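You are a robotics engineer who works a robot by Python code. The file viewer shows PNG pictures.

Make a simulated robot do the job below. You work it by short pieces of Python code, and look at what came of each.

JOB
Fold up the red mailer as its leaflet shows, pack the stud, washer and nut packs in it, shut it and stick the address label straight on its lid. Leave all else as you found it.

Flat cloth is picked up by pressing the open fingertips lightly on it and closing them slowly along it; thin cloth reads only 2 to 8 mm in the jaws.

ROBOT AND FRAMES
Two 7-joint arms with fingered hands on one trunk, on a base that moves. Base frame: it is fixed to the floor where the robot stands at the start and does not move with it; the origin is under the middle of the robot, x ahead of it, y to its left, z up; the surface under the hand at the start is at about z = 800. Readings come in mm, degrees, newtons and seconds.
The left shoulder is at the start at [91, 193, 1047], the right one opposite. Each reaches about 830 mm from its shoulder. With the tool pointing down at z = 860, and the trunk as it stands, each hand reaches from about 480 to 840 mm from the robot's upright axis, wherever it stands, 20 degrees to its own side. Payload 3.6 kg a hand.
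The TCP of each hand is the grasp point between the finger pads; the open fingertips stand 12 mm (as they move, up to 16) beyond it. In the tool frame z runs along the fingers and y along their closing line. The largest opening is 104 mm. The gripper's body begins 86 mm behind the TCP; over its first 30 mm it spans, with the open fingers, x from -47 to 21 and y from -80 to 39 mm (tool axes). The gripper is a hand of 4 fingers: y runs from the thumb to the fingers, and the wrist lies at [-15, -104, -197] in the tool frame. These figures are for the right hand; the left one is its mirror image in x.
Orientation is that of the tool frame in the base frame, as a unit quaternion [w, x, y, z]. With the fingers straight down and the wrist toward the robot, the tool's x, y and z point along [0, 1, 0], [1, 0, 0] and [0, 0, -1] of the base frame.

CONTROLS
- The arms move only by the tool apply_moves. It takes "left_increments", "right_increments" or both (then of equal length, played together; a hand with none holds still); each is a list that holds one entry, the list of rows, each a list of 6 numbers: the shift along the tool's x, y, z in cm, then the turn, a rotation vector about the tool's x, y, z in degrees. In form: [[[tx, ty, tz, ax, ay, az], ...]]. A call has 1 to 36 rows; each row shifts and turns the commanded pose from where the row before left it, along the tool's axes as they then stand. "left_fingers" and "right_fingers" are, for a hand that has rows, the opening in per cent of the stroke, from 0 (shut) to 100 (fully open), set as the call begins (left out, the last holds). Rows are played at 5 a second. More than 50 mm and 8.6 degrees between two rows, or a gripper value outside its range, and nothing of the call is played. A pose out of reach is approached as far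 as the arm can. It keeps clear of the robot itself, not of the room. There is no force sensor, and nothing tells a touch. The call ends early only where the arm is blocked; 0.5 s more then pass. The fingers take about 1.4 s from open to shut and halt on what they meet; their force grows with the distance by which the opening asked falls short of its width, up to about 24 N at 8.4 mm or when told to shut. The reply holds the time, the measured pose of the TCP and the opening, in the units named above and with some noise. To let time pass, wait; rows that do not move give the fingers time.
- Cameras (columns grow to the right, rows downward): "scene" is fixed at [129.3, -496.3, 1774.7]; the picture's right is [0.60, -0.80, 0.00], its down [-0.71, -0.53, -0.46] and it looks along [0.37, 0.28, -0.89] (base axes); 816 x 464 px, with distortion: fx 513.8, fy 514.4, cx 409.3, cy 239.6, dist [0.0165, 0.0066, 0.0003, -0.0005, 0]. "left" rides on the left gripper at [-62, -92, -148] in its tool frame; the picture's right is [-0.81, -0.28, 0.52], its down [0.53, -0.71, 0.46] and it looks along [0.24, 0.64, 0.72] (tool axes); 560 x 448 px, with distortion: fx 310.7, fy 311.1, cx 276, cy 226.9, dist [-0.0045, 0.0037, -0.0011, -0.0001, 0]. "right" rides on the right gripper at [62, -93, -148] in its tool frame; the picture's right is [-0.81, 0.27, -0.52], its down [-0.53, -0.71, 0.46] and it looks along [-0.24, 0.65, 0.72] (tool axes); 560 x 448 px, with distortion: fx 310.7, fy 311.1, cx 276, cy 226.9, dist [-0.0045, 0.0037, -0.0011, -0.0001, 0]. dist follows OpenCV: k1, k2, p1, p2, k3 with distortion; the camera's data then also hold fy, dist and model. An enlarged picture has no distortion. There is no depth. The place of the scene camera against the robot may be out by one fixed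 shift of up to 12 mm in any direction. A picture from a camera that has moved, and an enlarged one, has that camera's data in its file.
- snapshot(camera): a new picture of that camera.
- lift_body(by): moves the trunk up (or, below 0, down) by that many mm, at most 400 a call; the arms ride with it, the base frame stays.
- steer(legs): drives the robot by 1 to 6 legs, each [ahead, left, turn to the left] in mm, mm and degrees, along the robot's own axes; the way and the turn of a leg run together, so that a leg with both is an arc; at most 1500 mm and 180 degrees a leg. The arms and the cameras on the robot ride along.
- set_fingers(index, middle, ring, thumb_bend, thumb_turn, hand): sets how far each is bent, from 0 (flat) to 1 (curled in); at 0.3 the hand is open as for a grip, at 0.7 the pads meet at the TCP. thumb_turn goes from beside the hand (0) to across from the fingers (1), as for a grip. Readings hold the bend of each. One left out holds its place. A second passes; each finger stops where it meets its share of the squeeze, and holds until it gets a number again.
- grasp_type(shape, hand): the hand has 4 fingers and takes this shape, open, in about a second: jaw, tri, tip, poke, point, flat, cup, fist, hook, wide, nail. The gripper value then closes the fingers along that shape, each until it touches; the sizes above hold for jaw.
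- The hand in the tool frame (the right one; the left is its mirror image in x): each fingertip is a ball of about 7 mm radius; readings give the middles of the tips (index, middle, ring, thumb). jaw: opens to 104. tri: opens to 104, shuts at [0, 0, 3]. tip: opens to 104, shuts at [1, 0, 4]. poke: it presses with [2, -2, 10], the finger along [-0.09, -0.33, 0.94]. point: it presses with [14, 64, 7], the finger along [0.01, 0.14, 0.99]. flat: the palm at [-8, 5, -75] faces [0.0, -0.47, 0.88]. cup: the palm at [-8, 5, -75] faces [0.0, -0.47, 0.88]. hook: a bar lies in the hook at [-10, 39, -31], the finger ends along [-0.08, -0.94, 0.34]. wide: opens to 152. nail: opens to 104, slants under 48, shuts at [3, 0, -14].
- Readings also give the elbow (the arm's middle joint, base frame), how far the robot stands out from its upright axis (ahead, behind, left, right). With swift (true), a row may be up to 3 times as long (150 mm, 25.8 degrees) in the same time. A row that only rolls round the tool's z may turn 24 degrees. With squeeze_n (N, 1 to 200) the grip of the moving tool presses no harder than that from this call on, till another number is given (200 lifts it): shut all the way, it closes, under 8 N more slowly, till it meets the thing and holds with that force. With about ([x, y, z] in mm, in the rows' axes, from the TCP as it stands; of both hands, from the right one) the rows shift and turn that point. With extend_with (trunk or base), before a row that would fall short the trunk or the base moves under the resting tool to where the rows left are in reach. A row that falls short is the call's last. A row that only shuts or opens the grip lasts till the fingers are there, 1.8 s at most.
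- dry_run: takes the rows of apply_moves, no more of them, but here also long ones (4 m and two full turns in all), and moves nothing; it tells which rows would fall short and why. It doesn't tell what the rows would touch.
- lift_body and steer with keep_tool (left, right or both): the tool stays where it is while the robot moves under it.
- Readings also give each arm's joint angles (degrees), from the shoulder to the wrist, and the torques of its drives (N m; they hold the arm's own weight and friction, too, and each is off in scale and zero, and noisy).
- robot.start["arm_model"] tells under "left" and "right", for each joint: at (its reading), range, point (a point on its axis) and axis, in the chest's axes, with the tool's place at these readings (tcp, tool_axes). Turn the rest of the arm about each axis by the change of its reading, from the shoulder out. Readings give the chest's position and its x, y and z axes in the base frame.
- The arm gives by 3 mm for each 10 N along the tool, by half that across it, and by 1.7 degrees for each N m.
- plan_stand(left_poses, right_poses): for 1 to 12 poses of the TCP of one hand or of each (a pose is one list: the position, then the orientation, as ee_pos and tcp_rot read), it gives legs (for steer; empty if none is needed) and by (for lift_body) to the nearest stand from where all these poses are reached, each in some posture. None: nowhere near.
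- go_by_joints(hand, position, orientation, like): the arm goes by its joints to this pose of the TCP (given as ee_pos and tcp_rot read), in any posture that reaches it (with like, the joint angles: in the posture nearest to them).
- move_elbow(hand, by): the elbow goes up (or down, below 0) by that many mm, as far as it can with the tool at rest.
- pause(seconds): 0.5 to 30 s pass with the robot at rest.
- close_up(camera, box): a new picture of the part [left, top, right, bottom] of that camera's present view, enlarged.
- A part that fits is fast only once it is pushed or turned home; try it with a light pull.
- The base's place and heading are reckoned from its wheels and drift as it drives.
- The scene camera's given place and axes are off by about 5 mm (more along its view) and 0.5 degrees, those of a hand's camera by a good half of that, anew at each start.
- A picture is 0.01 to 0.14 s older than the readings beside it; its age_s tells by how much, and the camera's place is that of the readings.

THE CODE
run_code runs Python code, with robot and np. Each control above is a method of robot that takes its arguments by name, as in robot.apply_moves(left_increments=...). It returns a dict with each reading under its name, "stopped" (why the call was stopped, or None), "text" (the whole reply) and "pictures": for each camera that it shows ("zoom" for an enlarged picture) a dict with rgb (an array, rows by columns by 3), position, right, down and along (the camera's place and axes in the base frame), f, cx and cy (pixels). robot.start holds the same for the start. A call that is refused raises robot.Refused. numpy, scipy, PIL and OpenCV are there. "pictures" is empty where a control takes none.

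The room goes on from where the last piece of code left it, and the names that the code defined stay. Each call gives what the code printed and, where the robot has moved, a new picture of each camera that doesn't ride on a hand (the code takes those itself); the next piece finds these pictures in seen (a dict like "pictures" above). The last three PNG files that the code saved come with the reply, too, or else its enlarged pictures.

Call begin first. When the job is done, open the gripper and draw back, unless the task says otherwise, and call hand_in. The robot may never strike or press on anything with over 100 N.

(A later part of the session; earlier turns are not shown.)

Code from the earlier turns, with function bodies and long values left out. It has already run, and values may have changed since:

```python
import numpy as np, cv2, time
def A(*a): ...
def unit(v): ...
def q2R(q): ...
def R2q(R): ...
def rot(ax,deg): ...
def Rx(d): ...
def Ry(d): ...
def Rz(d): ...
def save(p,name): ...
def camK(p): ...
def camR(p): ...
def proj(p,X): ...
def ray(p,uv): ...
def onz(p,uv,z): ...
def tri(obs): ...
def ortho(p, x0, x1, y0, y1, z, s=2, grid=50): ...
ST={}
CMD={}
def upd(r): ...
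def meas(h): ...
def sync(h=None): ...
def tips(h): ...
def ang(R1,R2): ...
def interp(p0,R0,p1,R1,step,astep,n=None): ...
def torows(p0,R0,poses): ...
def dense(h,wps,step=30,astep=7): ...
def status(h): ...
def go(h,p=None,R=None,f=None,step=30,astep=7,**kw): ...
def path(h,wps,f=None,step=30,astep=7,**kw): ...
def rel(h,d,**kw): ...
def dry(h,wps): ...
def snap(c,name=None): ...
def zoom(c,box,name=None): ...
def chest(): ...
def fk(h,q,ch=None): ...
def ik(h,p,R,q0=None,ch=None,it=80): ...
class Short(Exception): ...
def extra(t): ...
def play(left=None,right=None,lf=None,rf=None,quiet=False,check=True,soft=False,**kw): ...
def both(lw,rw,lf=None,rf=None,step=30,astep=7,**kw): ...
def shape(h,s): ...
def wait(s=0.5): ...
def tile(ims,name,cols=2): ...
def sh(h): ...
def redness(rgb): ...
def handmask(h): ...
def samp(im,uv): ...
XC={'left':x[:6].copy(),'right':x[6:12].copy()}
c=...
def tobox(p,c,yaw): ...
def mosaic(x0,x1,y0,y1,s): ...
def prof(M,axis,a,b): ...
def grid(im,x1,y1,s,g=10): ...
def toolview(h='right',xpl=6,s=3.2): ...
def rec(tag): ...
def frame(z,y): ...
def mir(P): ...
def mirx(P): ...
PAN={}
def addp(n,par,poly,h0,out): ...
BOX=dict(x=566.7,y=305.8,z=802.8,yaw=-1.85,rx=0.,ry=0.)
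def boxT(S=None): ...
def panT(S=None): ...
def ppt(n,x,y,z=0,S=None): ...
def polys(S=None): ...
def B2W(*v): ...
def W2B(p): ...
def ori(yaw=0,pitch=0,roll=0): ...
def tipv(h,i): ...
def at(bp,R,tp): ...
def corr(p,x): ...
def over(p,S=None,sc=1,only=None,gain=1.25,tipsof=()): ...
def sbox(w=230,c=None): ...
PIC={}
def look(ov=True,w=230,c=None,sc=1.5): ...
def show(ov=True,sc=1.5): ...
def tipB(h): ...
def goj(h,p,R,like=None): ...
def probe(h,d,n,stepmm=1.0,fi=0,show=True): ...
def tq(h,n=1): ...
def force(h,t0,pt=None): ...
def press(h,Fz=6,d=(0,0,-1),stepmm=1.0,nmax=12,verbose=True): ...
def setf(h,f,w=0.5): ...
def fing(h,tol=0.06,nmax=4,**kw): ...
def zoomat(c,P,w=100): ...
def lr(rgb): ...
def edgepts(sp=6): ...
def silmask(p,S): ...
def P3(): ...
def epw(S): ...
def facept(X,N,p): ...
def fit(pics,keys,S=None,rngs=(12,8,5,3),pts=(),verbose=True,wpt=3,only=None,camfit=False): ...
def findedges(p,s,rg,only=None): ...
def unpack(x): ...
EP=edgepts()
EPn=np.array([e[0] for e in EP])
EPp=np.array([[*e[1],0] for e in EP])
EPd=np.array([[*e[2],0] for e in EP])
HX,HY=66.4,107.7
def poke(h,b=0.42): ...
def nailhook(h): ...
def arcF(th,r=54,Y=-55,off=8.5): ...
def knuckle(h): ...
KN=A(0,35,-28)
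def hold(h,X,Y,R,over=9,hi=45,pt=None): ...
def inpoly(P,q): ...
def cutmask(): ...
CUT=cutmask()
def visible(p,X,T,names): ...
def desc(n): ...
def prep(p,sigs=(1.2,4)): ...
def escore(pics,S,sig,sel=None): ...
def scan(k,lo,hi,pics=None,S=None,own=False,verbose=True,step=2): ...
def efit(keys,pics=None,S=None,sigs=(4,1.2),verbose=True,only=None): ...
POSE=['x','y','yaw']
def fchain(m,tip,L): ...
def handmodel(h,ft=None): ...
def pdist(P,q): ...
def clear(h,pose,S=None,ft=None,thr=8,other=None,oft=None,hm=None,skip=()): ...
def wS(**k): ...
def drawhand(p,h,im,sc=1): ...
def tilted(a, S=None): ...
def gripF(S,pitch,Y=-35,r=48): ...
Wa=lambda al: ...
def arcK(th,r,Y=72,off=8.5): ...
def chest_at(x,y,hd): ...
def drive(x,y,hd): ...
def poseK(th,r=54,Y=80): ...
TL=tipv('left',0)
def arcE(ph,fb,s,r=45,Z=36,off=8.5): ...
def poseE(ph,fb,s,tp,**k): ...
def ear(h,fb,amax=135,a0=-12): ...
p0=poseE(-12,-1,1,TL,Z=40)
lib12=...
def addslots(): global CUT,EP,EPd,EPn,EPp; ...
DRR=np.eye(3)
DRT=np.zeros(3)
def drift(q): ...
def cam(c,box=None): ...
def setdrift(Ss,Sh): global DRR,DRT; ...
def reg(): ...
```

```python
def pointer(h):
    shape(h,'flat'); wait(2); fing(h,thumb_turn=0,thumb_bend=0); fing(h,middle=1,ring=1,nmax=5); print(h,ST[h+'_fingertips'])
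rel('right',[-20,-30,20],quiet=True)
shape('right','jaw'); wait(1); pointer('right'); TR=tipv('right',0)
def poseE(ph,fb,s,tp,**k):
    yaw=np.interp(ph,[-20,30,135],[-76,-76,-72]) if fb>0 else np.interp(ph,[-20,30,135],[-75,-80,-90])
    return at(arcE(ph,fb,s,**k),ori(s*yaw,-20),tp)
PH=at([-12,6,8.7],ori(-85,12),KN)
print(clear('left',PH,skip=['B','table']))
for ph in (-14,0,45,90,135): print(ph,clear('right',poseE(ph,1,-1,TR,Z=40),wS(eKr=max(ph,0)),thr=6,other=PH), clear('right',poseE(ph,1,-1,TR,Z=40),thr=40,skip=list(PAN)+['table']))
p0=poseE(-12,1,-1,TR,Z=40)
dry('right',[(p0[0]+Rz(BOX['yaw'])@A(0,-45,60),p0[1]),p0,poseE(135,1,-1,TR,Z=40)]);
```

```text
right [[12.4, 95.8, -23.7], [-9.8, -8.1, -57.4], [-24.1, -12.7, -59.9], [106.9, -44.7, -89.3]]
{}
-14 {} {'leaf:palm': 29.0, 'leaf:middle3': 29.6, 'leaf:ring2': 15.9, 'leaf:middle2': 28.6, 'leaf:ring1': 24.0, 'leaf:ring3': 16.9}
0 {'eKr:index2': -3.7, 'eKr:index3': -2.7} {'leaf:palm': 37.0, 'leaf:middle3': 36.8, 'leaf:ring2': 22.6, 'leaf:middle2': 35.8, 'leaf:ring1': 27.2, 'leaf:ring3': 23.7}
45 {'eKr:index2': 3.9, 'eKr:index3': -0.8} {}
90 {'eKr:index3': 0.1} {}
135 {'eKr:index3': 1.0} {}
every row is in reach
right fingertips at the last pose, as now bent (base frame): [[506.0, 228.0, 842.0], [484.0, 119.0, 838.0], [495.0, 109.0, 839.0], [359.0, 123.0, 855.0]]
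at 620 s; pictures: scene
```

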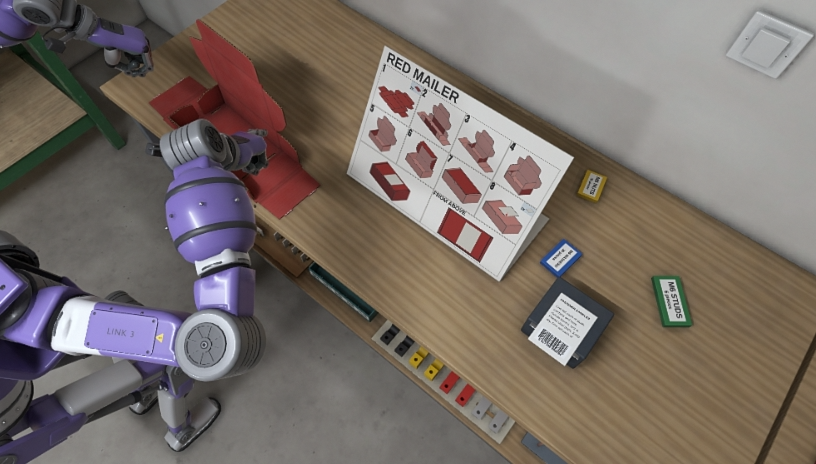

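```python
def chk(h,wps,S=None,thr=3,skip=(),other=True,step=15):
    P=dense(h,wps,step,6); hm=handmodel(h); o='left' if h=='right' else 'right'; out={}
    for i,p in enumerate(P):
        for k,v in clear(h,p,S,thr=thr,hm=hm,skip=skip,other=meas(o) if other else None).items():
            if k not in out or v<out[k][0]: out[k]=(v,i)
    if out: print('chk',h,len(P),out)
    return out
def safe(h,wps,S=None,thr=3,skip=(),f=None,**kw):
    if chk(h,wps,S,thr,skip): raise Short('clearance')
    return path(h,wps,f=f,**kw)
safe('left',[at([-12,6,125],ori(-85,12),KN)])
hold('left',-12,6,ori(-85,12),over=8,hi=110)
Rq=ori(76,-20)
safe('right',[at([20,-185,110],Rq,TR),at([30,-182,46],Rq,TR),at([84,-182,44],Rq,TR),poseE(-14,1,-1,TR,Z=40)])
def ear(h,fb,amax=136,a0=-12):
    s=1 if h=='left' else -1; tp=tipv(h,0); name=('eK' if fb>0 else 'eF')+h[0]
    path(h,[poseE(a,fb,s,tp,Z=40) for a in list(np.arange(a0,amax,10))+[amax]],step=10)
    pe=poseE(70,fb,s,tp,Z=40)
    path(h,[poseE(a,fb,s,tp,Z=40) for a in (120,105,90,80,70)]+[(pe[0]+Rz(BOX['yaw'])@A(0,s*60,20),None)],step=12,quiet=True)
    BOX[name]=88
ear('right',1)
Rq=ori(75,-20)
safe('right',[at([-10,-190,60],Rq,TR),at([-85,-190,50],Rq,TR),poseE(-12,-1,-1,TR,Z=40)])
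ear('right',-1)
look(w=260,c=B2W(10,0,60)); BOX.update(efit(POSE+['K','F','eFr','eKr'])); show()
```

```text
left: p=[471.9 357.  906.7] err=[-0.3   0.09 -0.79] aerr=0.3 w=10.8 q=[123.  25. -71.  77.  99. -88. -38.] t=622.5
hold left [-3.3  0.4 17.7] [-12.19   5.34   8.94]
right: p=[542.7  74.1 787.2] err=[ 0.7  -1.24 -0.36] aerr=0.2 w=167.3 q=[106.  49. -76.  56. 136. -64. -82.] t=629.8
right: p=[486.2 149.4 786.4] err=[ 0.44  0.25 -1.16] aerr=0.6 w=167.3 q=[104.  58. -80.  89. 128. -42. -63.] t=633.3
right: p=[373.1  89.1 787.2] err=[ 0.45  0.07 -0.36] aerr=0.3 w=167.8 q=[ 92.  80. -74. 108. 135. -42. -73.] t=638.2
right: p=[453.9 151.1 784.4] err=[ 1.28 -0.46 -1.7 ] aerr=0.5 w=167.9 q=[104.  56. -78.  83. 135. -58. -78.] t=641.8
efit {'x': 484.4, 'y': 311.2, 'yaw': -4.8, 'K': 85.6, 'F': 87.1, 'eFr': 90.6, 'eKr': 91.1} score 308
at 645 s; pictures: scene, a.png, b.png
```

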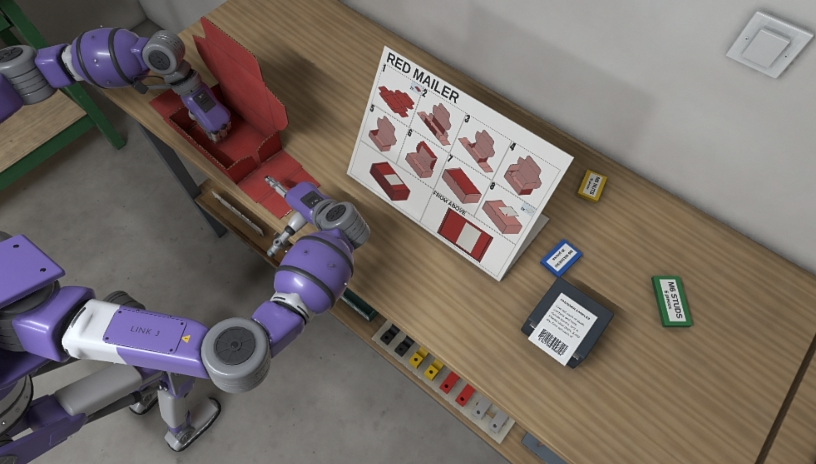

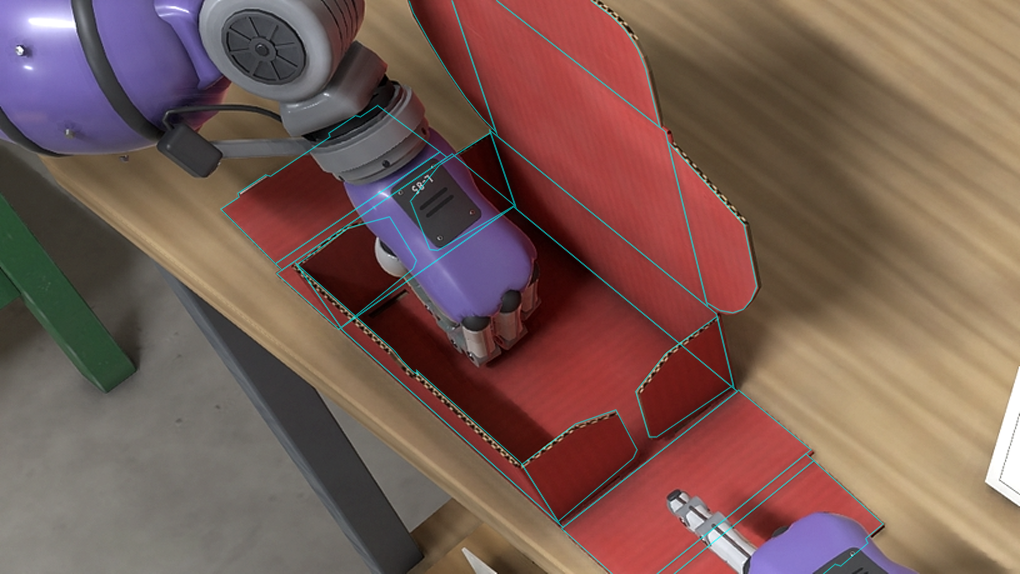

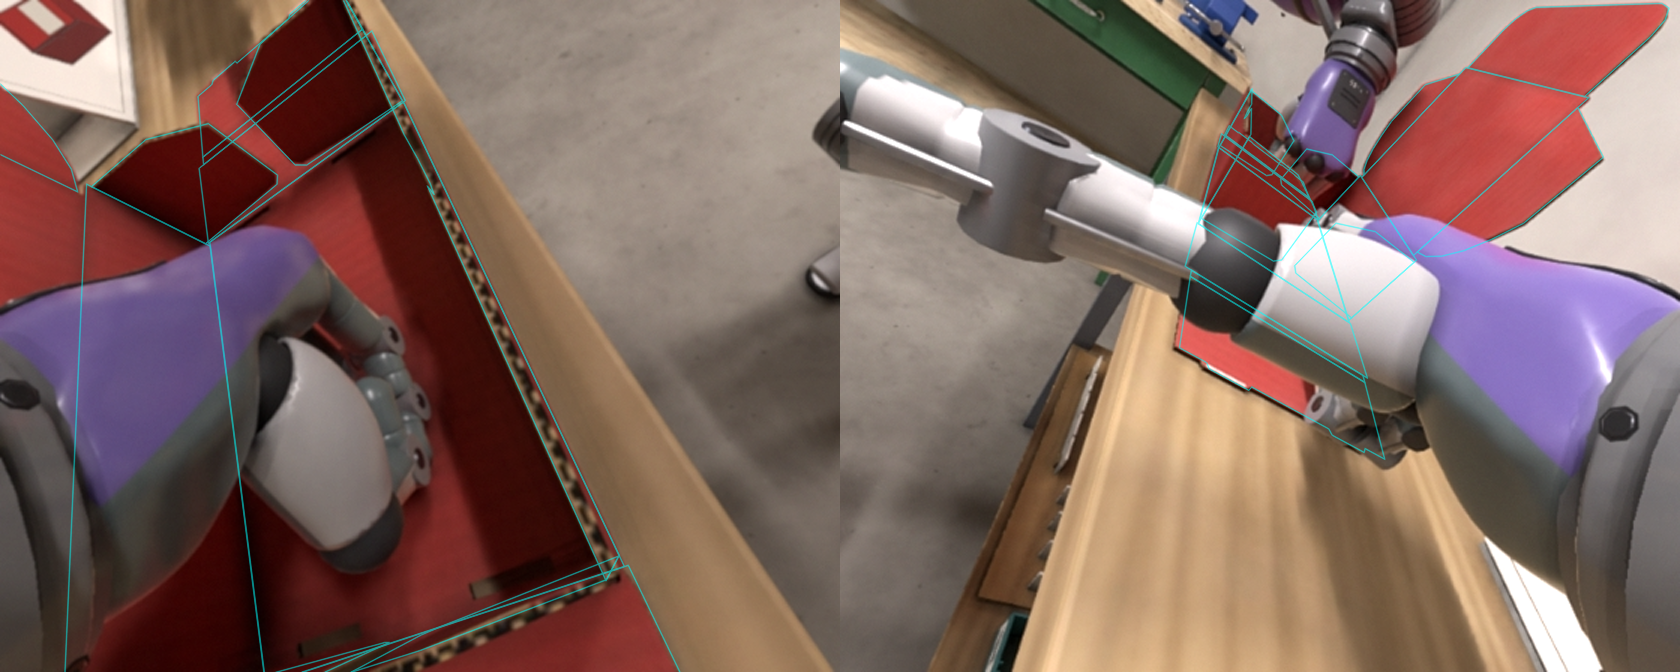

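```python
rel('right',[-20,-40,40],quiet=True)
safe('left',[(CMD['left'][0]+A(-5,0,25),None)],thr=-20,step=15); safe('left',[(CMD['left'][0]+A(-10,0,90),None),at([-70,30,110],ori(0,-8),[0,0,4])])
shape('left','jaw'); wait(1.5); setf('left',22)
def pinchF(h,Y,Z=16,pitch=-8,sq=10):
    R=ori(0,pitch); path(h,[at([-70,Y,95],R,[0,0,4]),at([-69,Y,50],R,[0,0,4]),at([-67,Y,Z],R,[0,0,4])],step=15,quiet=True)
    go(h,None,None,f=0,squeeze_n=sq,quiet=True); wait(0.5); print('pinch',ST[h+'_grip_width'],tipB(h).round(1).tolist())
def carry(h,x,y,yaw,lift=0,step=10):
    p0,R0=CMD[h]; c0=A(BOX['x'],BOX['y'],0); W=[]; n=max(2,int(abs(yaw-BOX['yaw'])/4)+1)
    for s in np.linspace(0,1,n+1)[1:]:
        dR=Rz((yaw-BOX['yaw'])*s); W.append((c0+(A(x,y,0)-c0)*s+dR@(p0-c0),dR@R0))
    path(h,W,step=step,astep=2); BOX.update(x=x,y=y,yaw=yaw)
def unpinchF(h,up=95):
    go(h,None,None,f=22,squeeze_n=200,quiet=True); wait(0.5); path(h,[(CMD[h][0]+A(-2,0,40),None),(CMD[h][0]+A(-3,0,up),None)],step=15,quiet=True)
pinchF('left',30)
carry('left',440,315,-1.7)
unpinchF('left')
look(w=260,c=B2W(10,0,60)); BOX.update(efit(POSE)); BOX.update(efit(POSE+['K','F'],sigs=(1.2,))); show()
```

```text
left: p=[468.1 357.6 807.8] err=[ 0.9   0.69 -0.39] aerr=0.1 w=9.4 q=[112.  27. -74.  81.  92. -78. -40.] t=646.6
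left: p=[416.6 349.6 914.7] err=[ 0.03  2.63 -1.86] aerr=0.2 w=9.4 q=[121.  34. -76. 126.  49. -96.  79.] t=650.5
pinch 0.2 [[-60.9, 23.6, 14.6], [-62.2, 41.6, 14.8], [-64.6, 56.9, 17.1], [-75.0, 29.4, 13.6]]
left: p=[372.9 348.4 821.7] err=[-0.46  1.41 -0.86] aerr=0.1 w=0.2 q=[111.  34. -86. 135.  34. -99.  91.] t=661.4
efit {'x': 443.9, 'y': 323.5, 'yaw': 6.0} score 289
efit {'x': 444.2, 'y': 323.5, 'yaw': 6.0, 'K': 85.6, 'F': 85.9} score 294
at 665 s; pictures: scene, a.png, b.png
```

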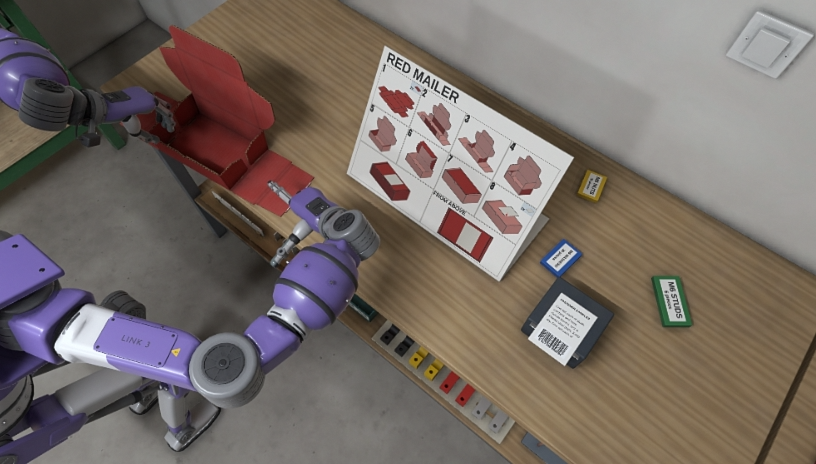

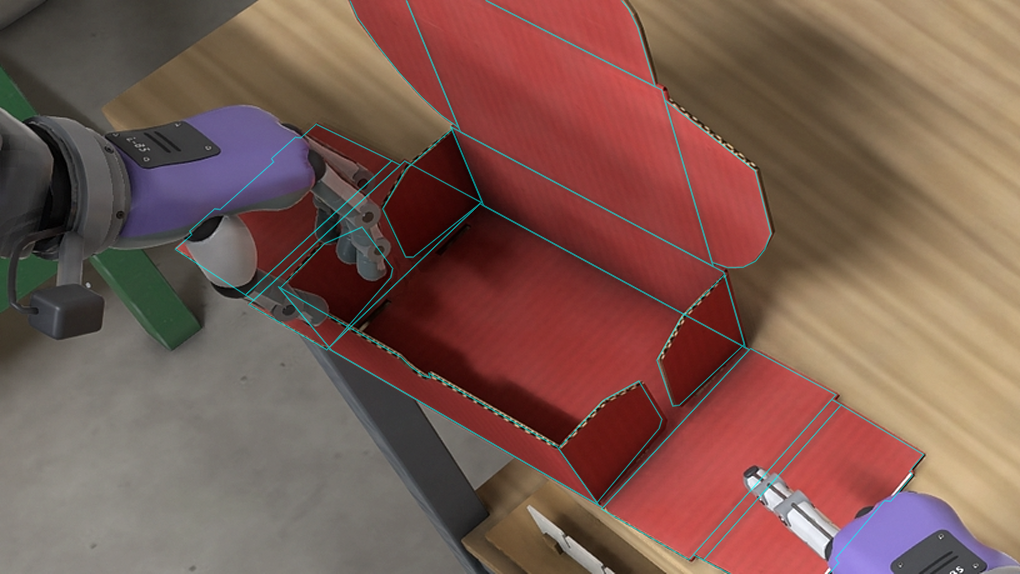

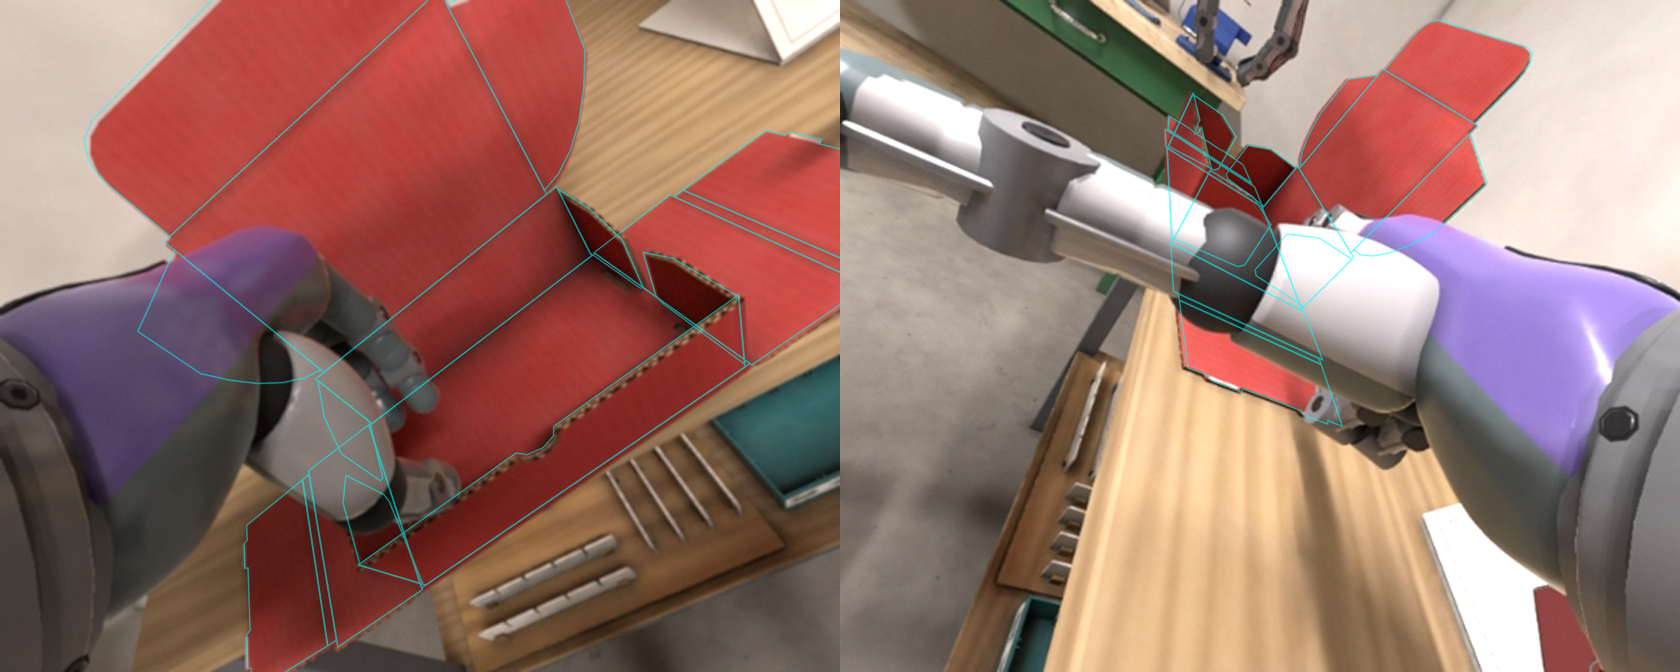

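```python
rel('right',[0,0,90],quiet=True)
go('left',B2W(-60,200,150),ori(-10,-10),quiet=True)
drive(-165,320,0)
fing('right',thumb_turn=1,thumb_bend=0.4); shape('right','jaw'); wait(1); knuckle('right')
pointer('left'); TL=tipv('left',0)
def arcS(th,s,r=55,X=-48,off=8.5):
    c,sn=np.cos(np.radians(th)),np.sin(np.radians(th)); return A(X,s*(HY+r*c+off*sn),r*sn-off*c)
def poseS(th,s,tp,**k): return at(arcS(th,s,**k),ori(-s*8,np.interp(th,[0,40,90],[-50,-42,-35])),tp)
safe('right',[at([-20,-60,125],ori(70,12),KN),at([0,-10,125],ori(80,12),KN)])
look(w=260,c=B2W(10,0,60)); reg(); 
hold('right',0,-10,ori(80,12),over=8,hi=110)
W=[at([-95,163,40],ori(-8,-50),TL),at([-95,163,-13],ori(-8,-50),TL),at([-48,163,-13],ori(-8,-50),TL)]
chk('left',W)
for th in (0,20,45,70,90): print(th,clear('left',poseS(th,1,TL),wS(Sl=th),thr=5,other=meas('right')))
dry('left',W+[poseS(45,1,TL),poseS(90,1,TL)]);
```

```text
drive None [] [-166.4, 316.2, 0.1] [553.0, 287.0, 549.0, 581.0]
right [[3.8, -12.1, -18.2], [-8.8, -6.9, -56.7], [-24.8, -8.3, -62.5], [5.6, -2.0, -41.1]] [0.82, 1.0, 1.0, 1.0, 1.0]
left [[-11.0, 94.1, -22.2], [9.0, -7.7, -57.5], [23.8, -13.1, -58.4], [-106.5, -45.3, -89.4]]
right: p=[441.3 274.2 906.2] err=[-1.15  0.56 -1.29] aerr=0.1 w=10.2 q=[129.  21. -84.  64. 108. -80. -44.] t=698.5
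efit {'x': 444.9, 'y': 323.6, 'yaw': 6.0} score 121
efit {'x': 443.3, 'y': 322.7, 'yaw': 6.1} score 188
drift at box [-4.38  3.   -0.  ] 0.45527237662110576
hold right [-2.9  0.7 16.6] [-0.69 -8.61  9.34]
chk left 22 {'Sl:index2': (-3.7, 21), 'Sl:index3': (-2.5, 21), 'Pl:index2': (-0.8, 21), 'Pl:index3': (0.4, 21)}
0 {'Sl:index2': -8.2, 'Sl:index3': -7.0, 'Pl:index2': -2.6, 'Pl:index3': -1.4, 'Il:index2': 4.1}
20 {'Sl:index2': -7.7, 'Sl:index3': -6.6, 'Pl:index2': -4.8, 'Pl:index3': -3.7, 'Il:index2': 1.5, 'Il:index3': 3.2}
45 {'Sl:index2': -5.5, 'Sl:index3': -4.5, 'Pl:index2': -5.3, 'Pl:index3': -4.3, 'Il:index2': -1.0, 'Il:index3': 0.9}
70 {'Sl:index2': -1.9, 'Sl:index3': -0.9, 'Pl:index2': -1.9, 'Pl:index3': -0.9, 'Il:index2': 0.2, 'Il:index3': 1.6}
90 {'eFl:index2': 4.3, 'eFl:index3': 1.8, 'Sl:index2': 1.6, 'Sl:index3': -0.2, 'Pl:index2': 1.6, 'Pl:index3': 1.8, 'Il:index2': 3.2, 'Il:index3': 4.2}
left hand would fall short: row 1, 2, 3, 4, 5 (row 1: joint 4 at its end (1 is at the shoulder); short by 189.0 mm and 38.0 degrees; another posture of the arm reaches the last pose; with extend_with the robot looks for a place from which the rows are in reach)
left fingertips at the last pose, as now bent (base frame): [[383.0, 434.0, 859.0], [281.0, 458.0, 830.0], [277.0, 474.0, 833.0], [228.0, 343.0, 833.0]]
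at 701 s; pictures: scene, a.png, b.png
```

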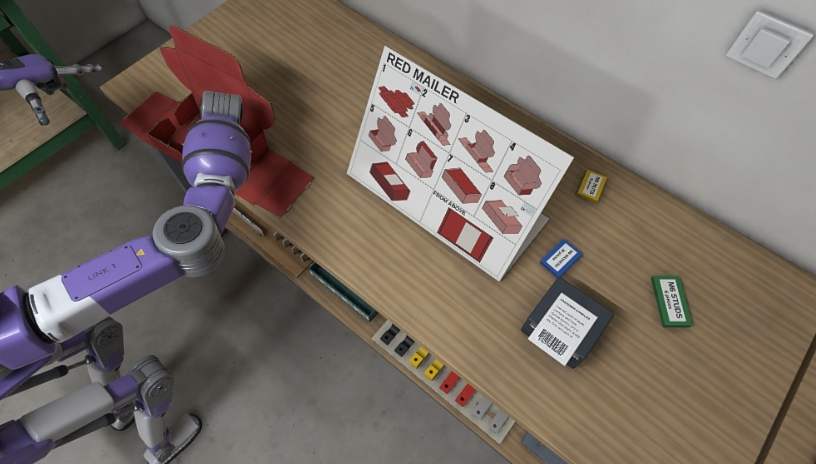

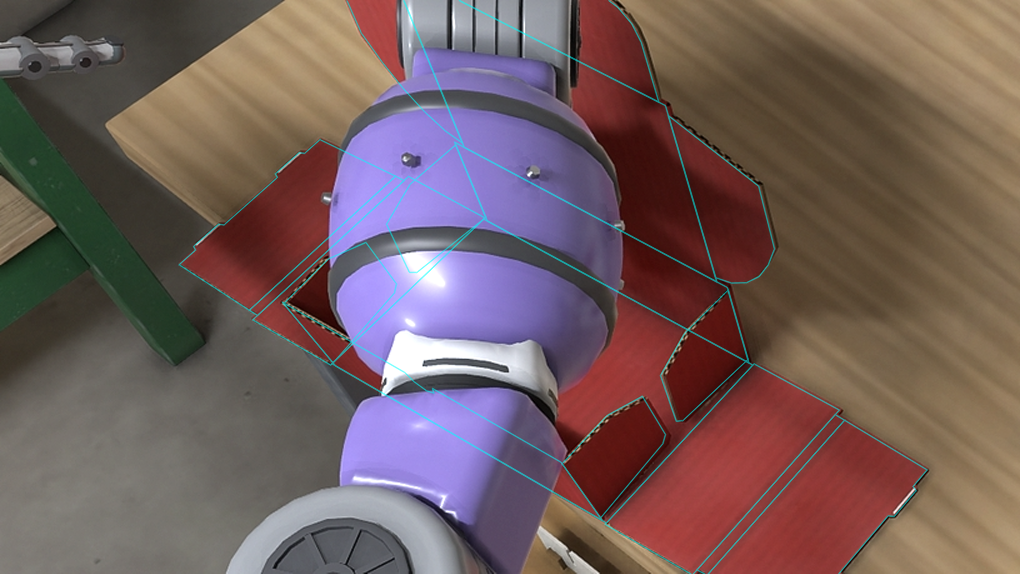

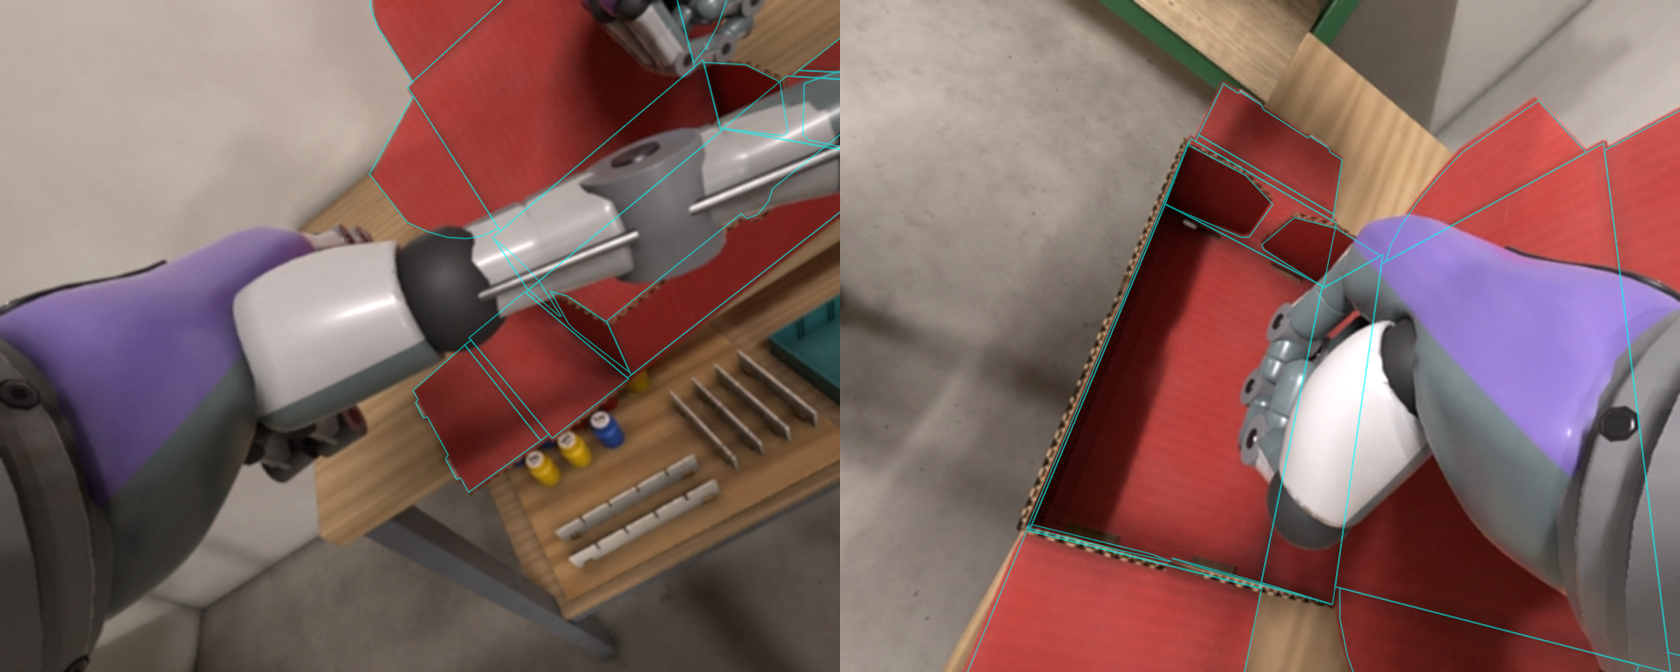

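```python
def poseS(th,s,tp,**k): return at(arcS(th,s,**k),ori(-s*np.interp(th,[0,90],[52,70]),np.interp(th,[0,40,90],[-50,-42,-32])),tp)
R0=ori(-52,-50)
W=[at([-95,200,60],R0,TL),at([-95,200,-16],R0,TL),at([-48,163,-15],R0,TL)]
chk('left',W)
for th in (0,20,45,70,90): print(th,clear('left',poseS(th,1,TL),wS(Sl=th),thr=5,other=meas('right')))
d=dry('left',W+[poseS(45,1,TL),poseS(90,1,TL)])
if 'every row' in d['text']:
    path('left',W[:2]); path('left',W[2:],step=12); print(ST['left_elbow'],tipB('left')[0])
    path('left',[poseS(t,1,TL) for t in range(0,46,5)],step=9)
    BOX['Sl']=45; look(w=260,c=B2W(10,50,60)); BOX.update(scan('Sl',20,70)); show()
```

```text
chk left 22 {'Pl:index2': (-1.7, 21), 'Pl:index3': (-0.5, 21), 'Il:index2': (-1.8, 21), 'Il:index3': (0.9, 20), 'Sl:index2': (-1.2, 21), 'Sl:index3': (-0.2, 21), 'Il:index1': (0.4, 21)}
0 {'Sl:index2': -7.0, 'Sl:index3': -6.0, 'Pl:index2': -8.2, 'Pl:index3': -7.0, 'Il:index1': -2.2, 'Il:index2': -8.3, 'Il:index3': -3.0}
20 {'Sl:index2': -3.0, 'Sl:index3': -2.6, 'Pl:index2': -4.5, 'Pl:index3': -3.5, 'Il:index1': 1.1, 'Il:index2': -3.6, 'Il:index3': -2.6}
45 {'Sl:index2': 2.0, 'Sl:index3': -1.5, 'Pl:index2': 0.8, 'Pl:index3': 0.3, 'Il:index2': 1.0, 'Il:index3': 2.0}
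70 {'Sl:index3': -0.9, 'Pl:index3': 2.5}
90 {'eFl:index3': 1.6, 'Sl:index3': -0.4, 'Pl:index3': 2.7}
left hand would fall short: row 1, 2, 3, 4, 5 (row 1: joint 4 at its end (1 is at the shoulder); short by 162.0 mm and 52.0 degrees; another posture of the arm reaches the last pose; with extend_with the robot looks for a place from which the rows are in reach)
left fingertips at the last pose, as now bent (base frame): [[383.0, 434.0, 859.0], [355.0, 537.0, 835.0], [368.0, 548.0, 838.0], [230.0, 530.0, 841.0]]
at 701 s; pictures: scene
```

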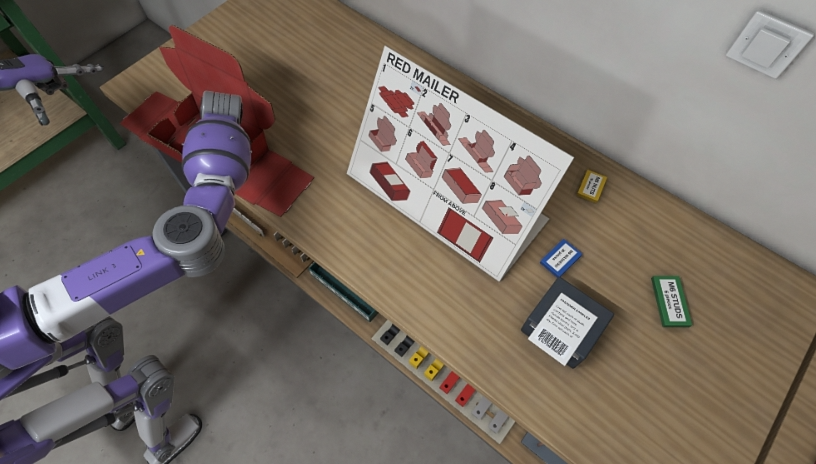

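```python
status('left')
def ikpath(h,wps,n=3):
    p0,R0=CMD[h]; q=None; 
    for w in wps:
        for p,R in interp(p0,R0,A(w[0]),w[1],1,1,n):
            q,e,ea=ik(h,p,R,q0=q); f=fk(h,q); print(q.round(),round(e),round(ea),'elbow',f[2][3].round(),'wrist',f[2][5].round())
        p0,R0=A(w[0]),w[1]
W=[(A(330,640,930),ori(-55,-15)),at([-95,200,40],ori(-60,-50),TL),at([-95,200,-16],ori(-60,-50),TL),at([-48,163,-15],ori(-60,-50),TL)]
ikpath('left',W,2); dry('left',W);
```

```text
left: p=[292.9 521.7 953.3] err=[-1.6  0.9  1.2] aerr=0.1 w=167.2 q=[120.  72. -64. 142.  64. -83.  63.] t=701.4
[113.  89. -64. 129.  86. -53.  17.] 0 0 elbow [ -42.  822. 1053.] wrist [ 191.  660. 1111.]
[111.  88. -67. 106. 122. -55. -39.] 0 0 elbow [ -39.  822. 1049.] wrist [ 241.  764. 1094.]
[101.  91. -84. 110. 163. -30. -89.] 0 0 elbow [ -56.  823. 1041.] wrist [212. 758. 953.]
[  25.   63.  -13.  100.  164.  -40. -112.] 0 0 elbow [-75. 786. 898.] wrist [195. 738. 803.]
[  27.   60.  -15.   96.  162.  -43. -114.] 0 0 elbow [-72. 776. 881.] wrist [195. 738. 775.]
[  29.   56.  -18.   90.  160.  -46. -116.] 0 0 elbow [-69. 765. 864.] wrist [195. 738. 747.]
[  36.   54.  -22.   88.  158.  -44. -113.] 0 0 elbow [-47. 756. 854.] wrist [220. 723. 747.]
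[  43.   51.  -27.   85.  155.  -42. -111.] 0 0 elbow [-24. 745. 846.] wrist [245. 707. 748.]
every row is in reach
left fingertips at the last pose, as now bent (base frame): [[378.0, 481.0, 790.0], [340.0, 567.0, 734.0], [350.0, 581.0, 736.0], [218.0, 538.0, 725.0]]
at 701 s; pictures: scene
```

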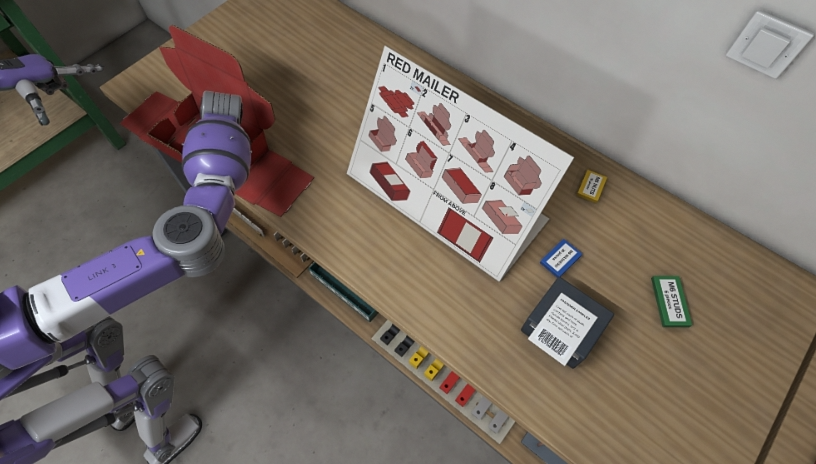

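```python
def poseS(th,s,tp,**k): return at(arcS(th,s,**k),ori(-s*np.interp(th,[0,90],[48,65]),np.interp(th,[0,40,90],[-44,-38,-28])),tp)
R0=ori(-48,-44)
W=[(A(330,600,900),ori(-35,-12)),at([-105,205,35],ori(-45,-30),TL),at([-100,205,-20],R0,TL),at([-48,163,-19],R0,TL)]
chk('left',W,thr=1)
path('left',W[:3]); print(ST['left_elbow']); path('left',W[3:],step=12); print(tipB('left')[0])
path('left',[poseS(t,1,TL) for t in range(-5,46,5)],step=9)
BOX['Sl']=45; look(w=260,c=B2W(10,50,60)); BOX.update(scan('Sl',20,70)); show()
```

```text
chk left 27 {'Pl:index2': (-0.2, 26), 'Il:index2': (-0.6, 26)}
left: p=[288.9 559.4 702.5] err=[-1.73  0.3   1.24] aerr=0.1 w=167.5 q=[ 16.  27.  17. 107. 106. -50. -78.] t=705.4
[-142.4, 663.3, 780.0]
left: p=[345.5 524.4 702.6] err=[-1.28  1.56  0.34] aerr=0.1 w=167.5 q=[ 27.  27.   8. 102.  99. -46. -73.] t=707.9
[-49.18 164.67 -16.62]
left: p=[348.5 525.3 762.1] err=[-0.04  1.27  0.98] aerr=0.4 w=167.2 q=[ 34.  38.   5. 107.  96. -53. -56.] t=710.6
scan Sl 44.0 score 52 median 21
at 711 s; pictures: scene, a.png, b.png
```

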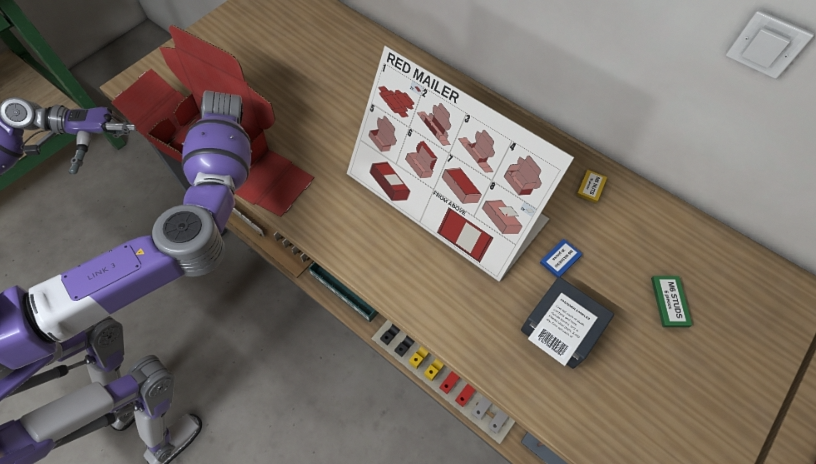

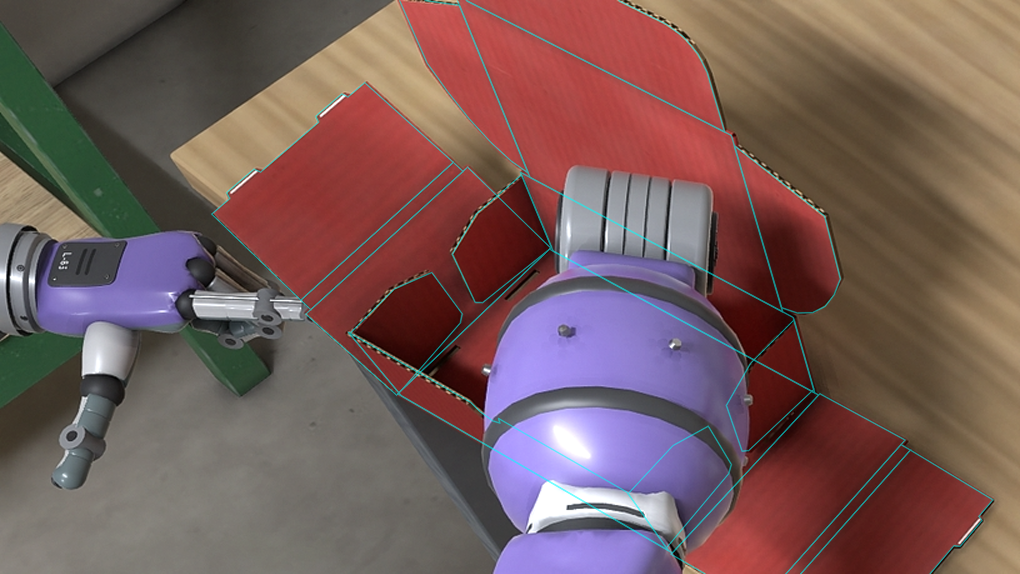

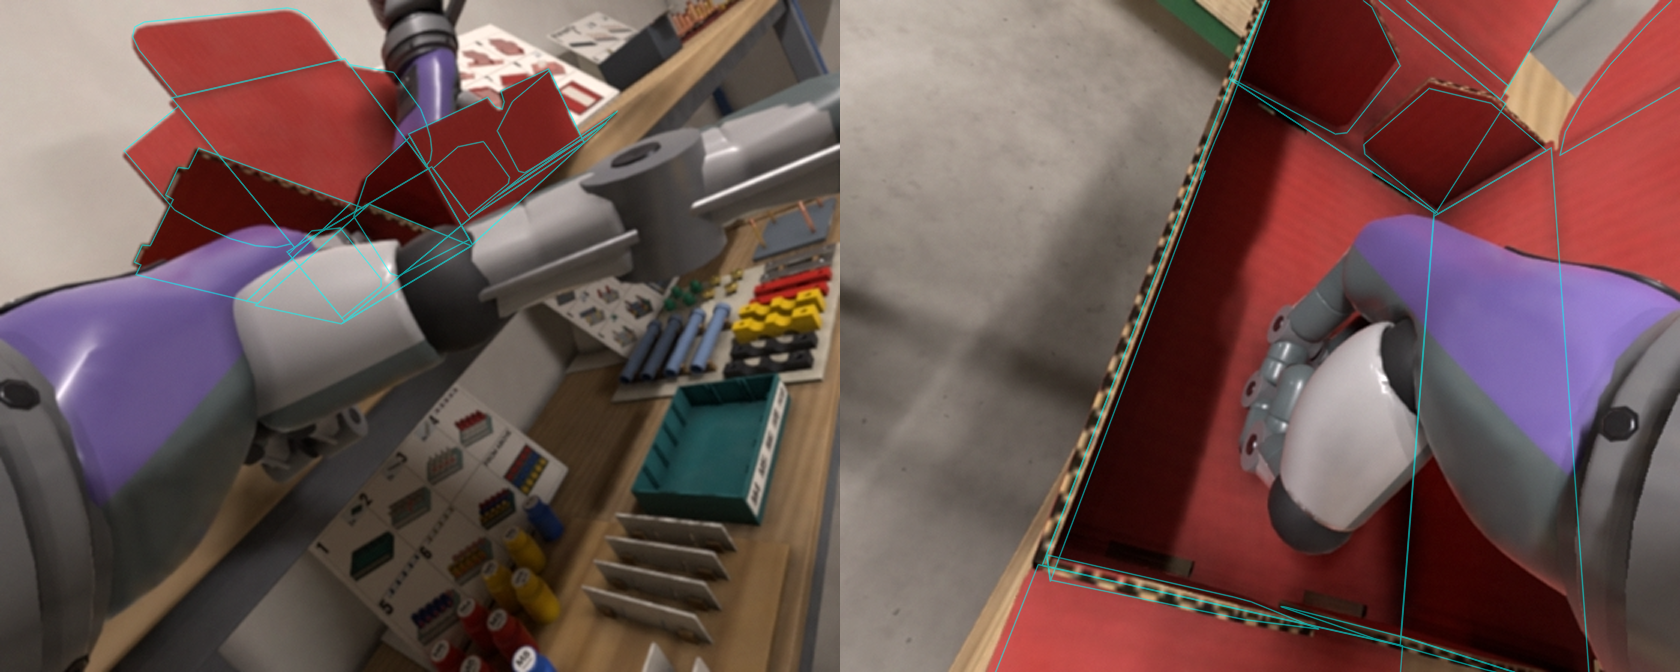

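```python
path('left',[poseS(t,1,TL,X=-48+(t-45)*0.4) for t in range(50,94,5)]+[poseS(93,1,TL,X=-29)],step=9)
BOX['Sl']=90; look(w=260,c=B2W(10,50,60)); BOX.update(efit(POSE+['Sl','K','F'])); tile([over(PIC['s']),over(PIC['r'])],'c.png')
path('left',[poseS(t,1,TL,X=-30) for t in (80,70,60,50,40)]+[at([-60,230,50],ori(-60,-25),TL)],step=12)
BOX['Sl']=55; look(w=260,c=B2W(10,50,60)); BOX.update(scan('Sl',30,80)); show()
```

```text
left: p=[375.  503.7 795.3] err=[0.61 3.45 1.11] aerr=0.5 w=167.6 q=[ 52.  42.  -7. 103.  92. -63. -47.] t=712.8
efit {'x': 443.8, 'y': 321.7, 'yaw': 5.9, 'Sl': 91.3, 'K': 85.6, 'F': 85.8} score 209
left: p=[324.4 614.  793.6] err=[-0.64  1.7   0.89] aerr=0.2 w=167.8 q=[ 35.  52.  11. 103. 102. -66. -54.] t=716.1
scan Sl 55.0 score 33 median 20
at 716 s; pictures: scene, c.png, a.png, b.png
```

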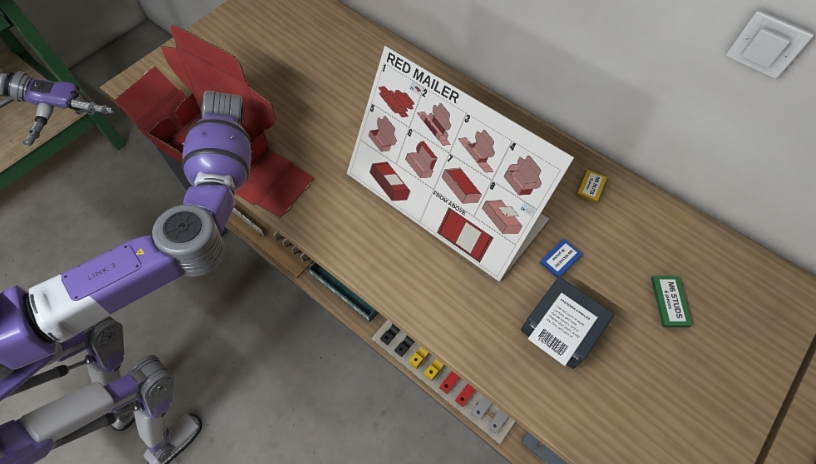

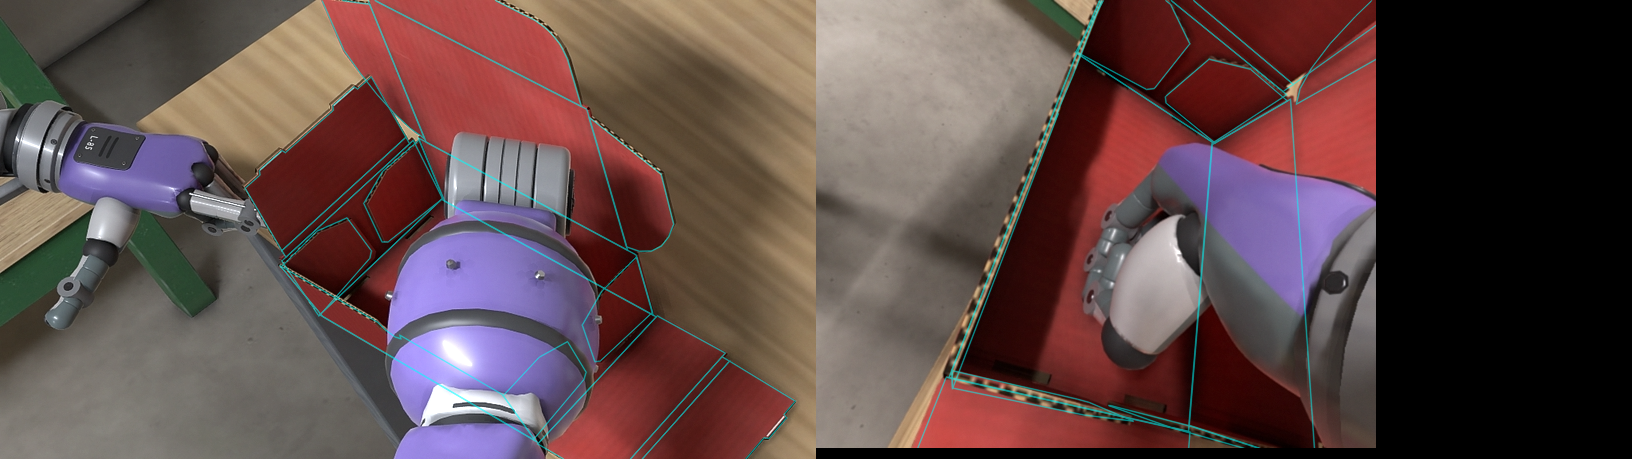

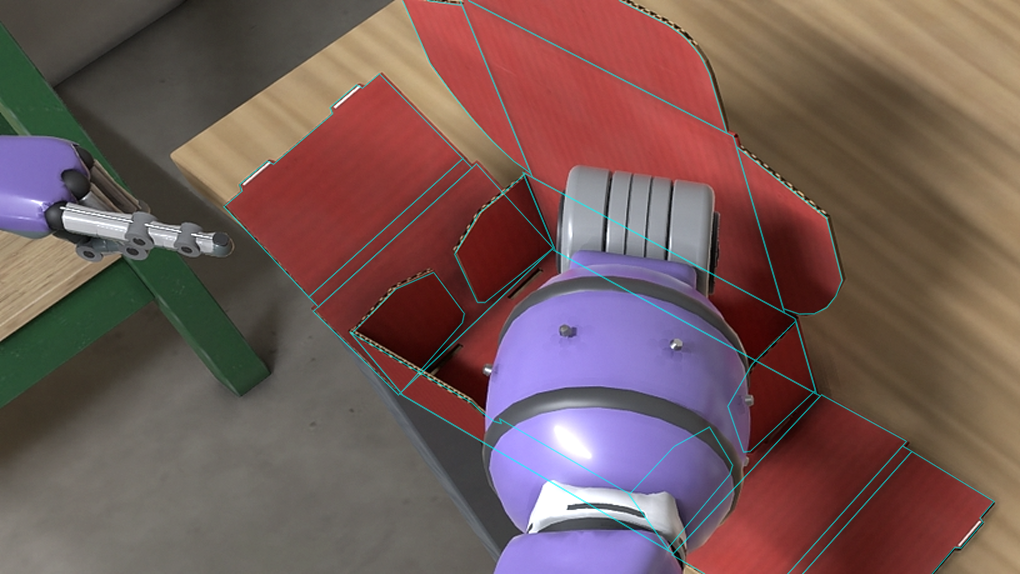

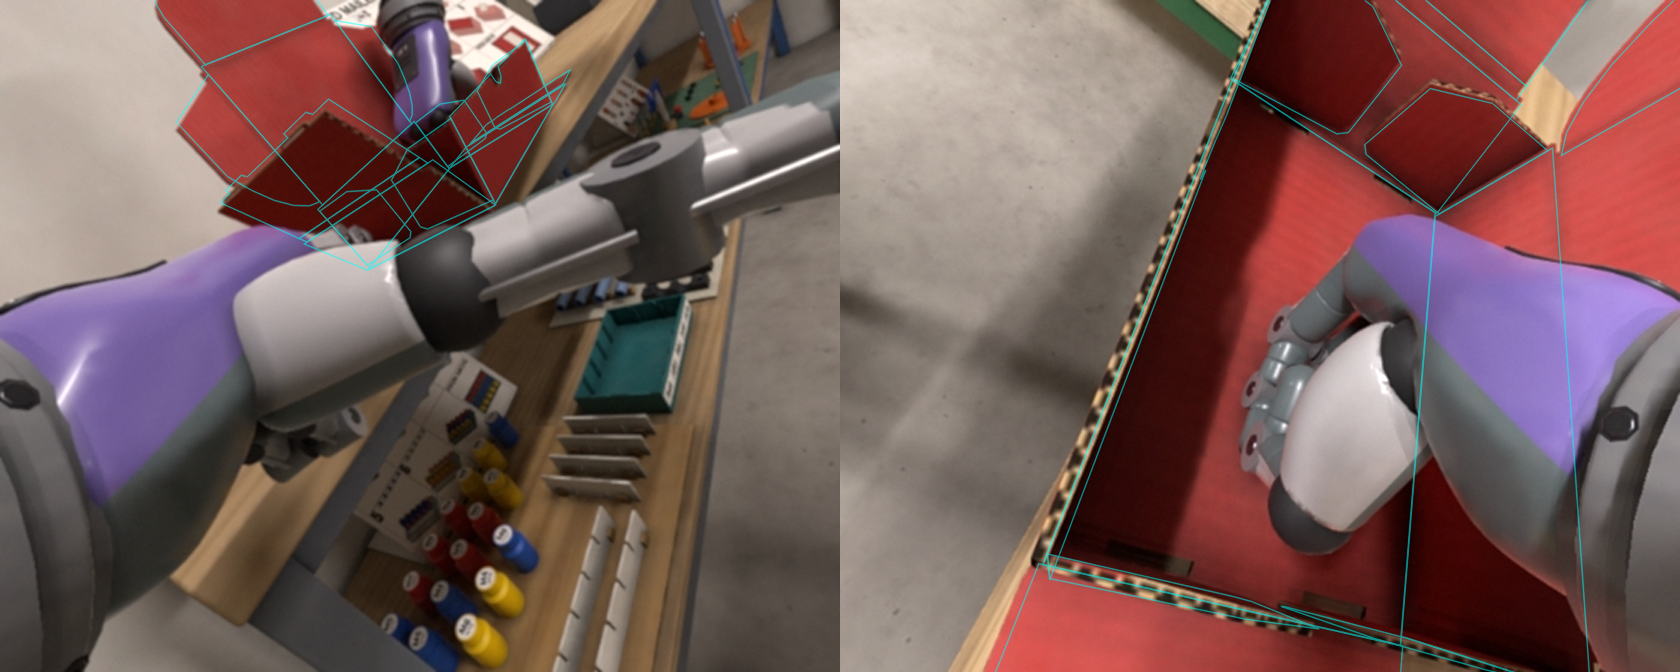

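```python
BOX['Sl']=54
rel('right',[0,0,6.5])
R0=ori(-35,-35)
safe('left',[at([-105,190,40],ori(-45,-30),TL),at([-100,88,16],R0,TL),at([-78,88,14],R0,TL)])
piv=B2W(0,-9,0); p0,Rr=CMD['left']; W=[]
for a in (4,8,12,16.5):
    dR=Rz(-a); W.append((piv+dR@(p0-piv)+A(0,0,0),dR@Rr))
path('left',W,step=6); path('left',[(CMD['left'][0]+A(-30,20,10),None)],quiet=True)
c=piv+Rz(-15)@(B2W(0,0,0)-piv); BOX.update(x=c[0],y=c[1],yaw=BOX['yaw']-15)
rel('right',[0,0,30],step=10,quiet=True)
look(w=260,c=B2W(10,0,60)); BOX.update(scan('yaw',-15,5,step=1)); BOX.update(efit(POSE)); BOX.update(efit(POSE+['Sl','K','F'],sigs=(1.2,))); show()
```

```text
right: p=[441.8 273.1 791.7] err=[0.18 0.28 2.01] aerr=0.3 w=9.3 q=[120.  22. -87.  66. 103. -70. -46.] t=716.6
chk left 16 {'F:index3': (1.5, 15)}
Traceback (most recent call last):
  File "code82", line 5, in <module>
    safe('left',[at([-105,190,40],ori(-45,-30),TL),at([-100,88,16],R0,TL),at([-78,88,14],R0,TL)])
    ~~~~^^^^^^^^^^^^^^^^^^^^^^^^^^^^^^^^^^^^^^^^^^^^^^^^^^^^^^^^^^^^^^^^^^^^^^^^^^^^^^^^^^^^^^^^^
  File "code75", line 10, in safe
    if chk(h,wps,S,thr,skip): raise Short('clearance')
                              ^^^^^^^^^^^^^^^^^^^^^^^^
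Short: clearance
at 717 s; pictures: scene
```

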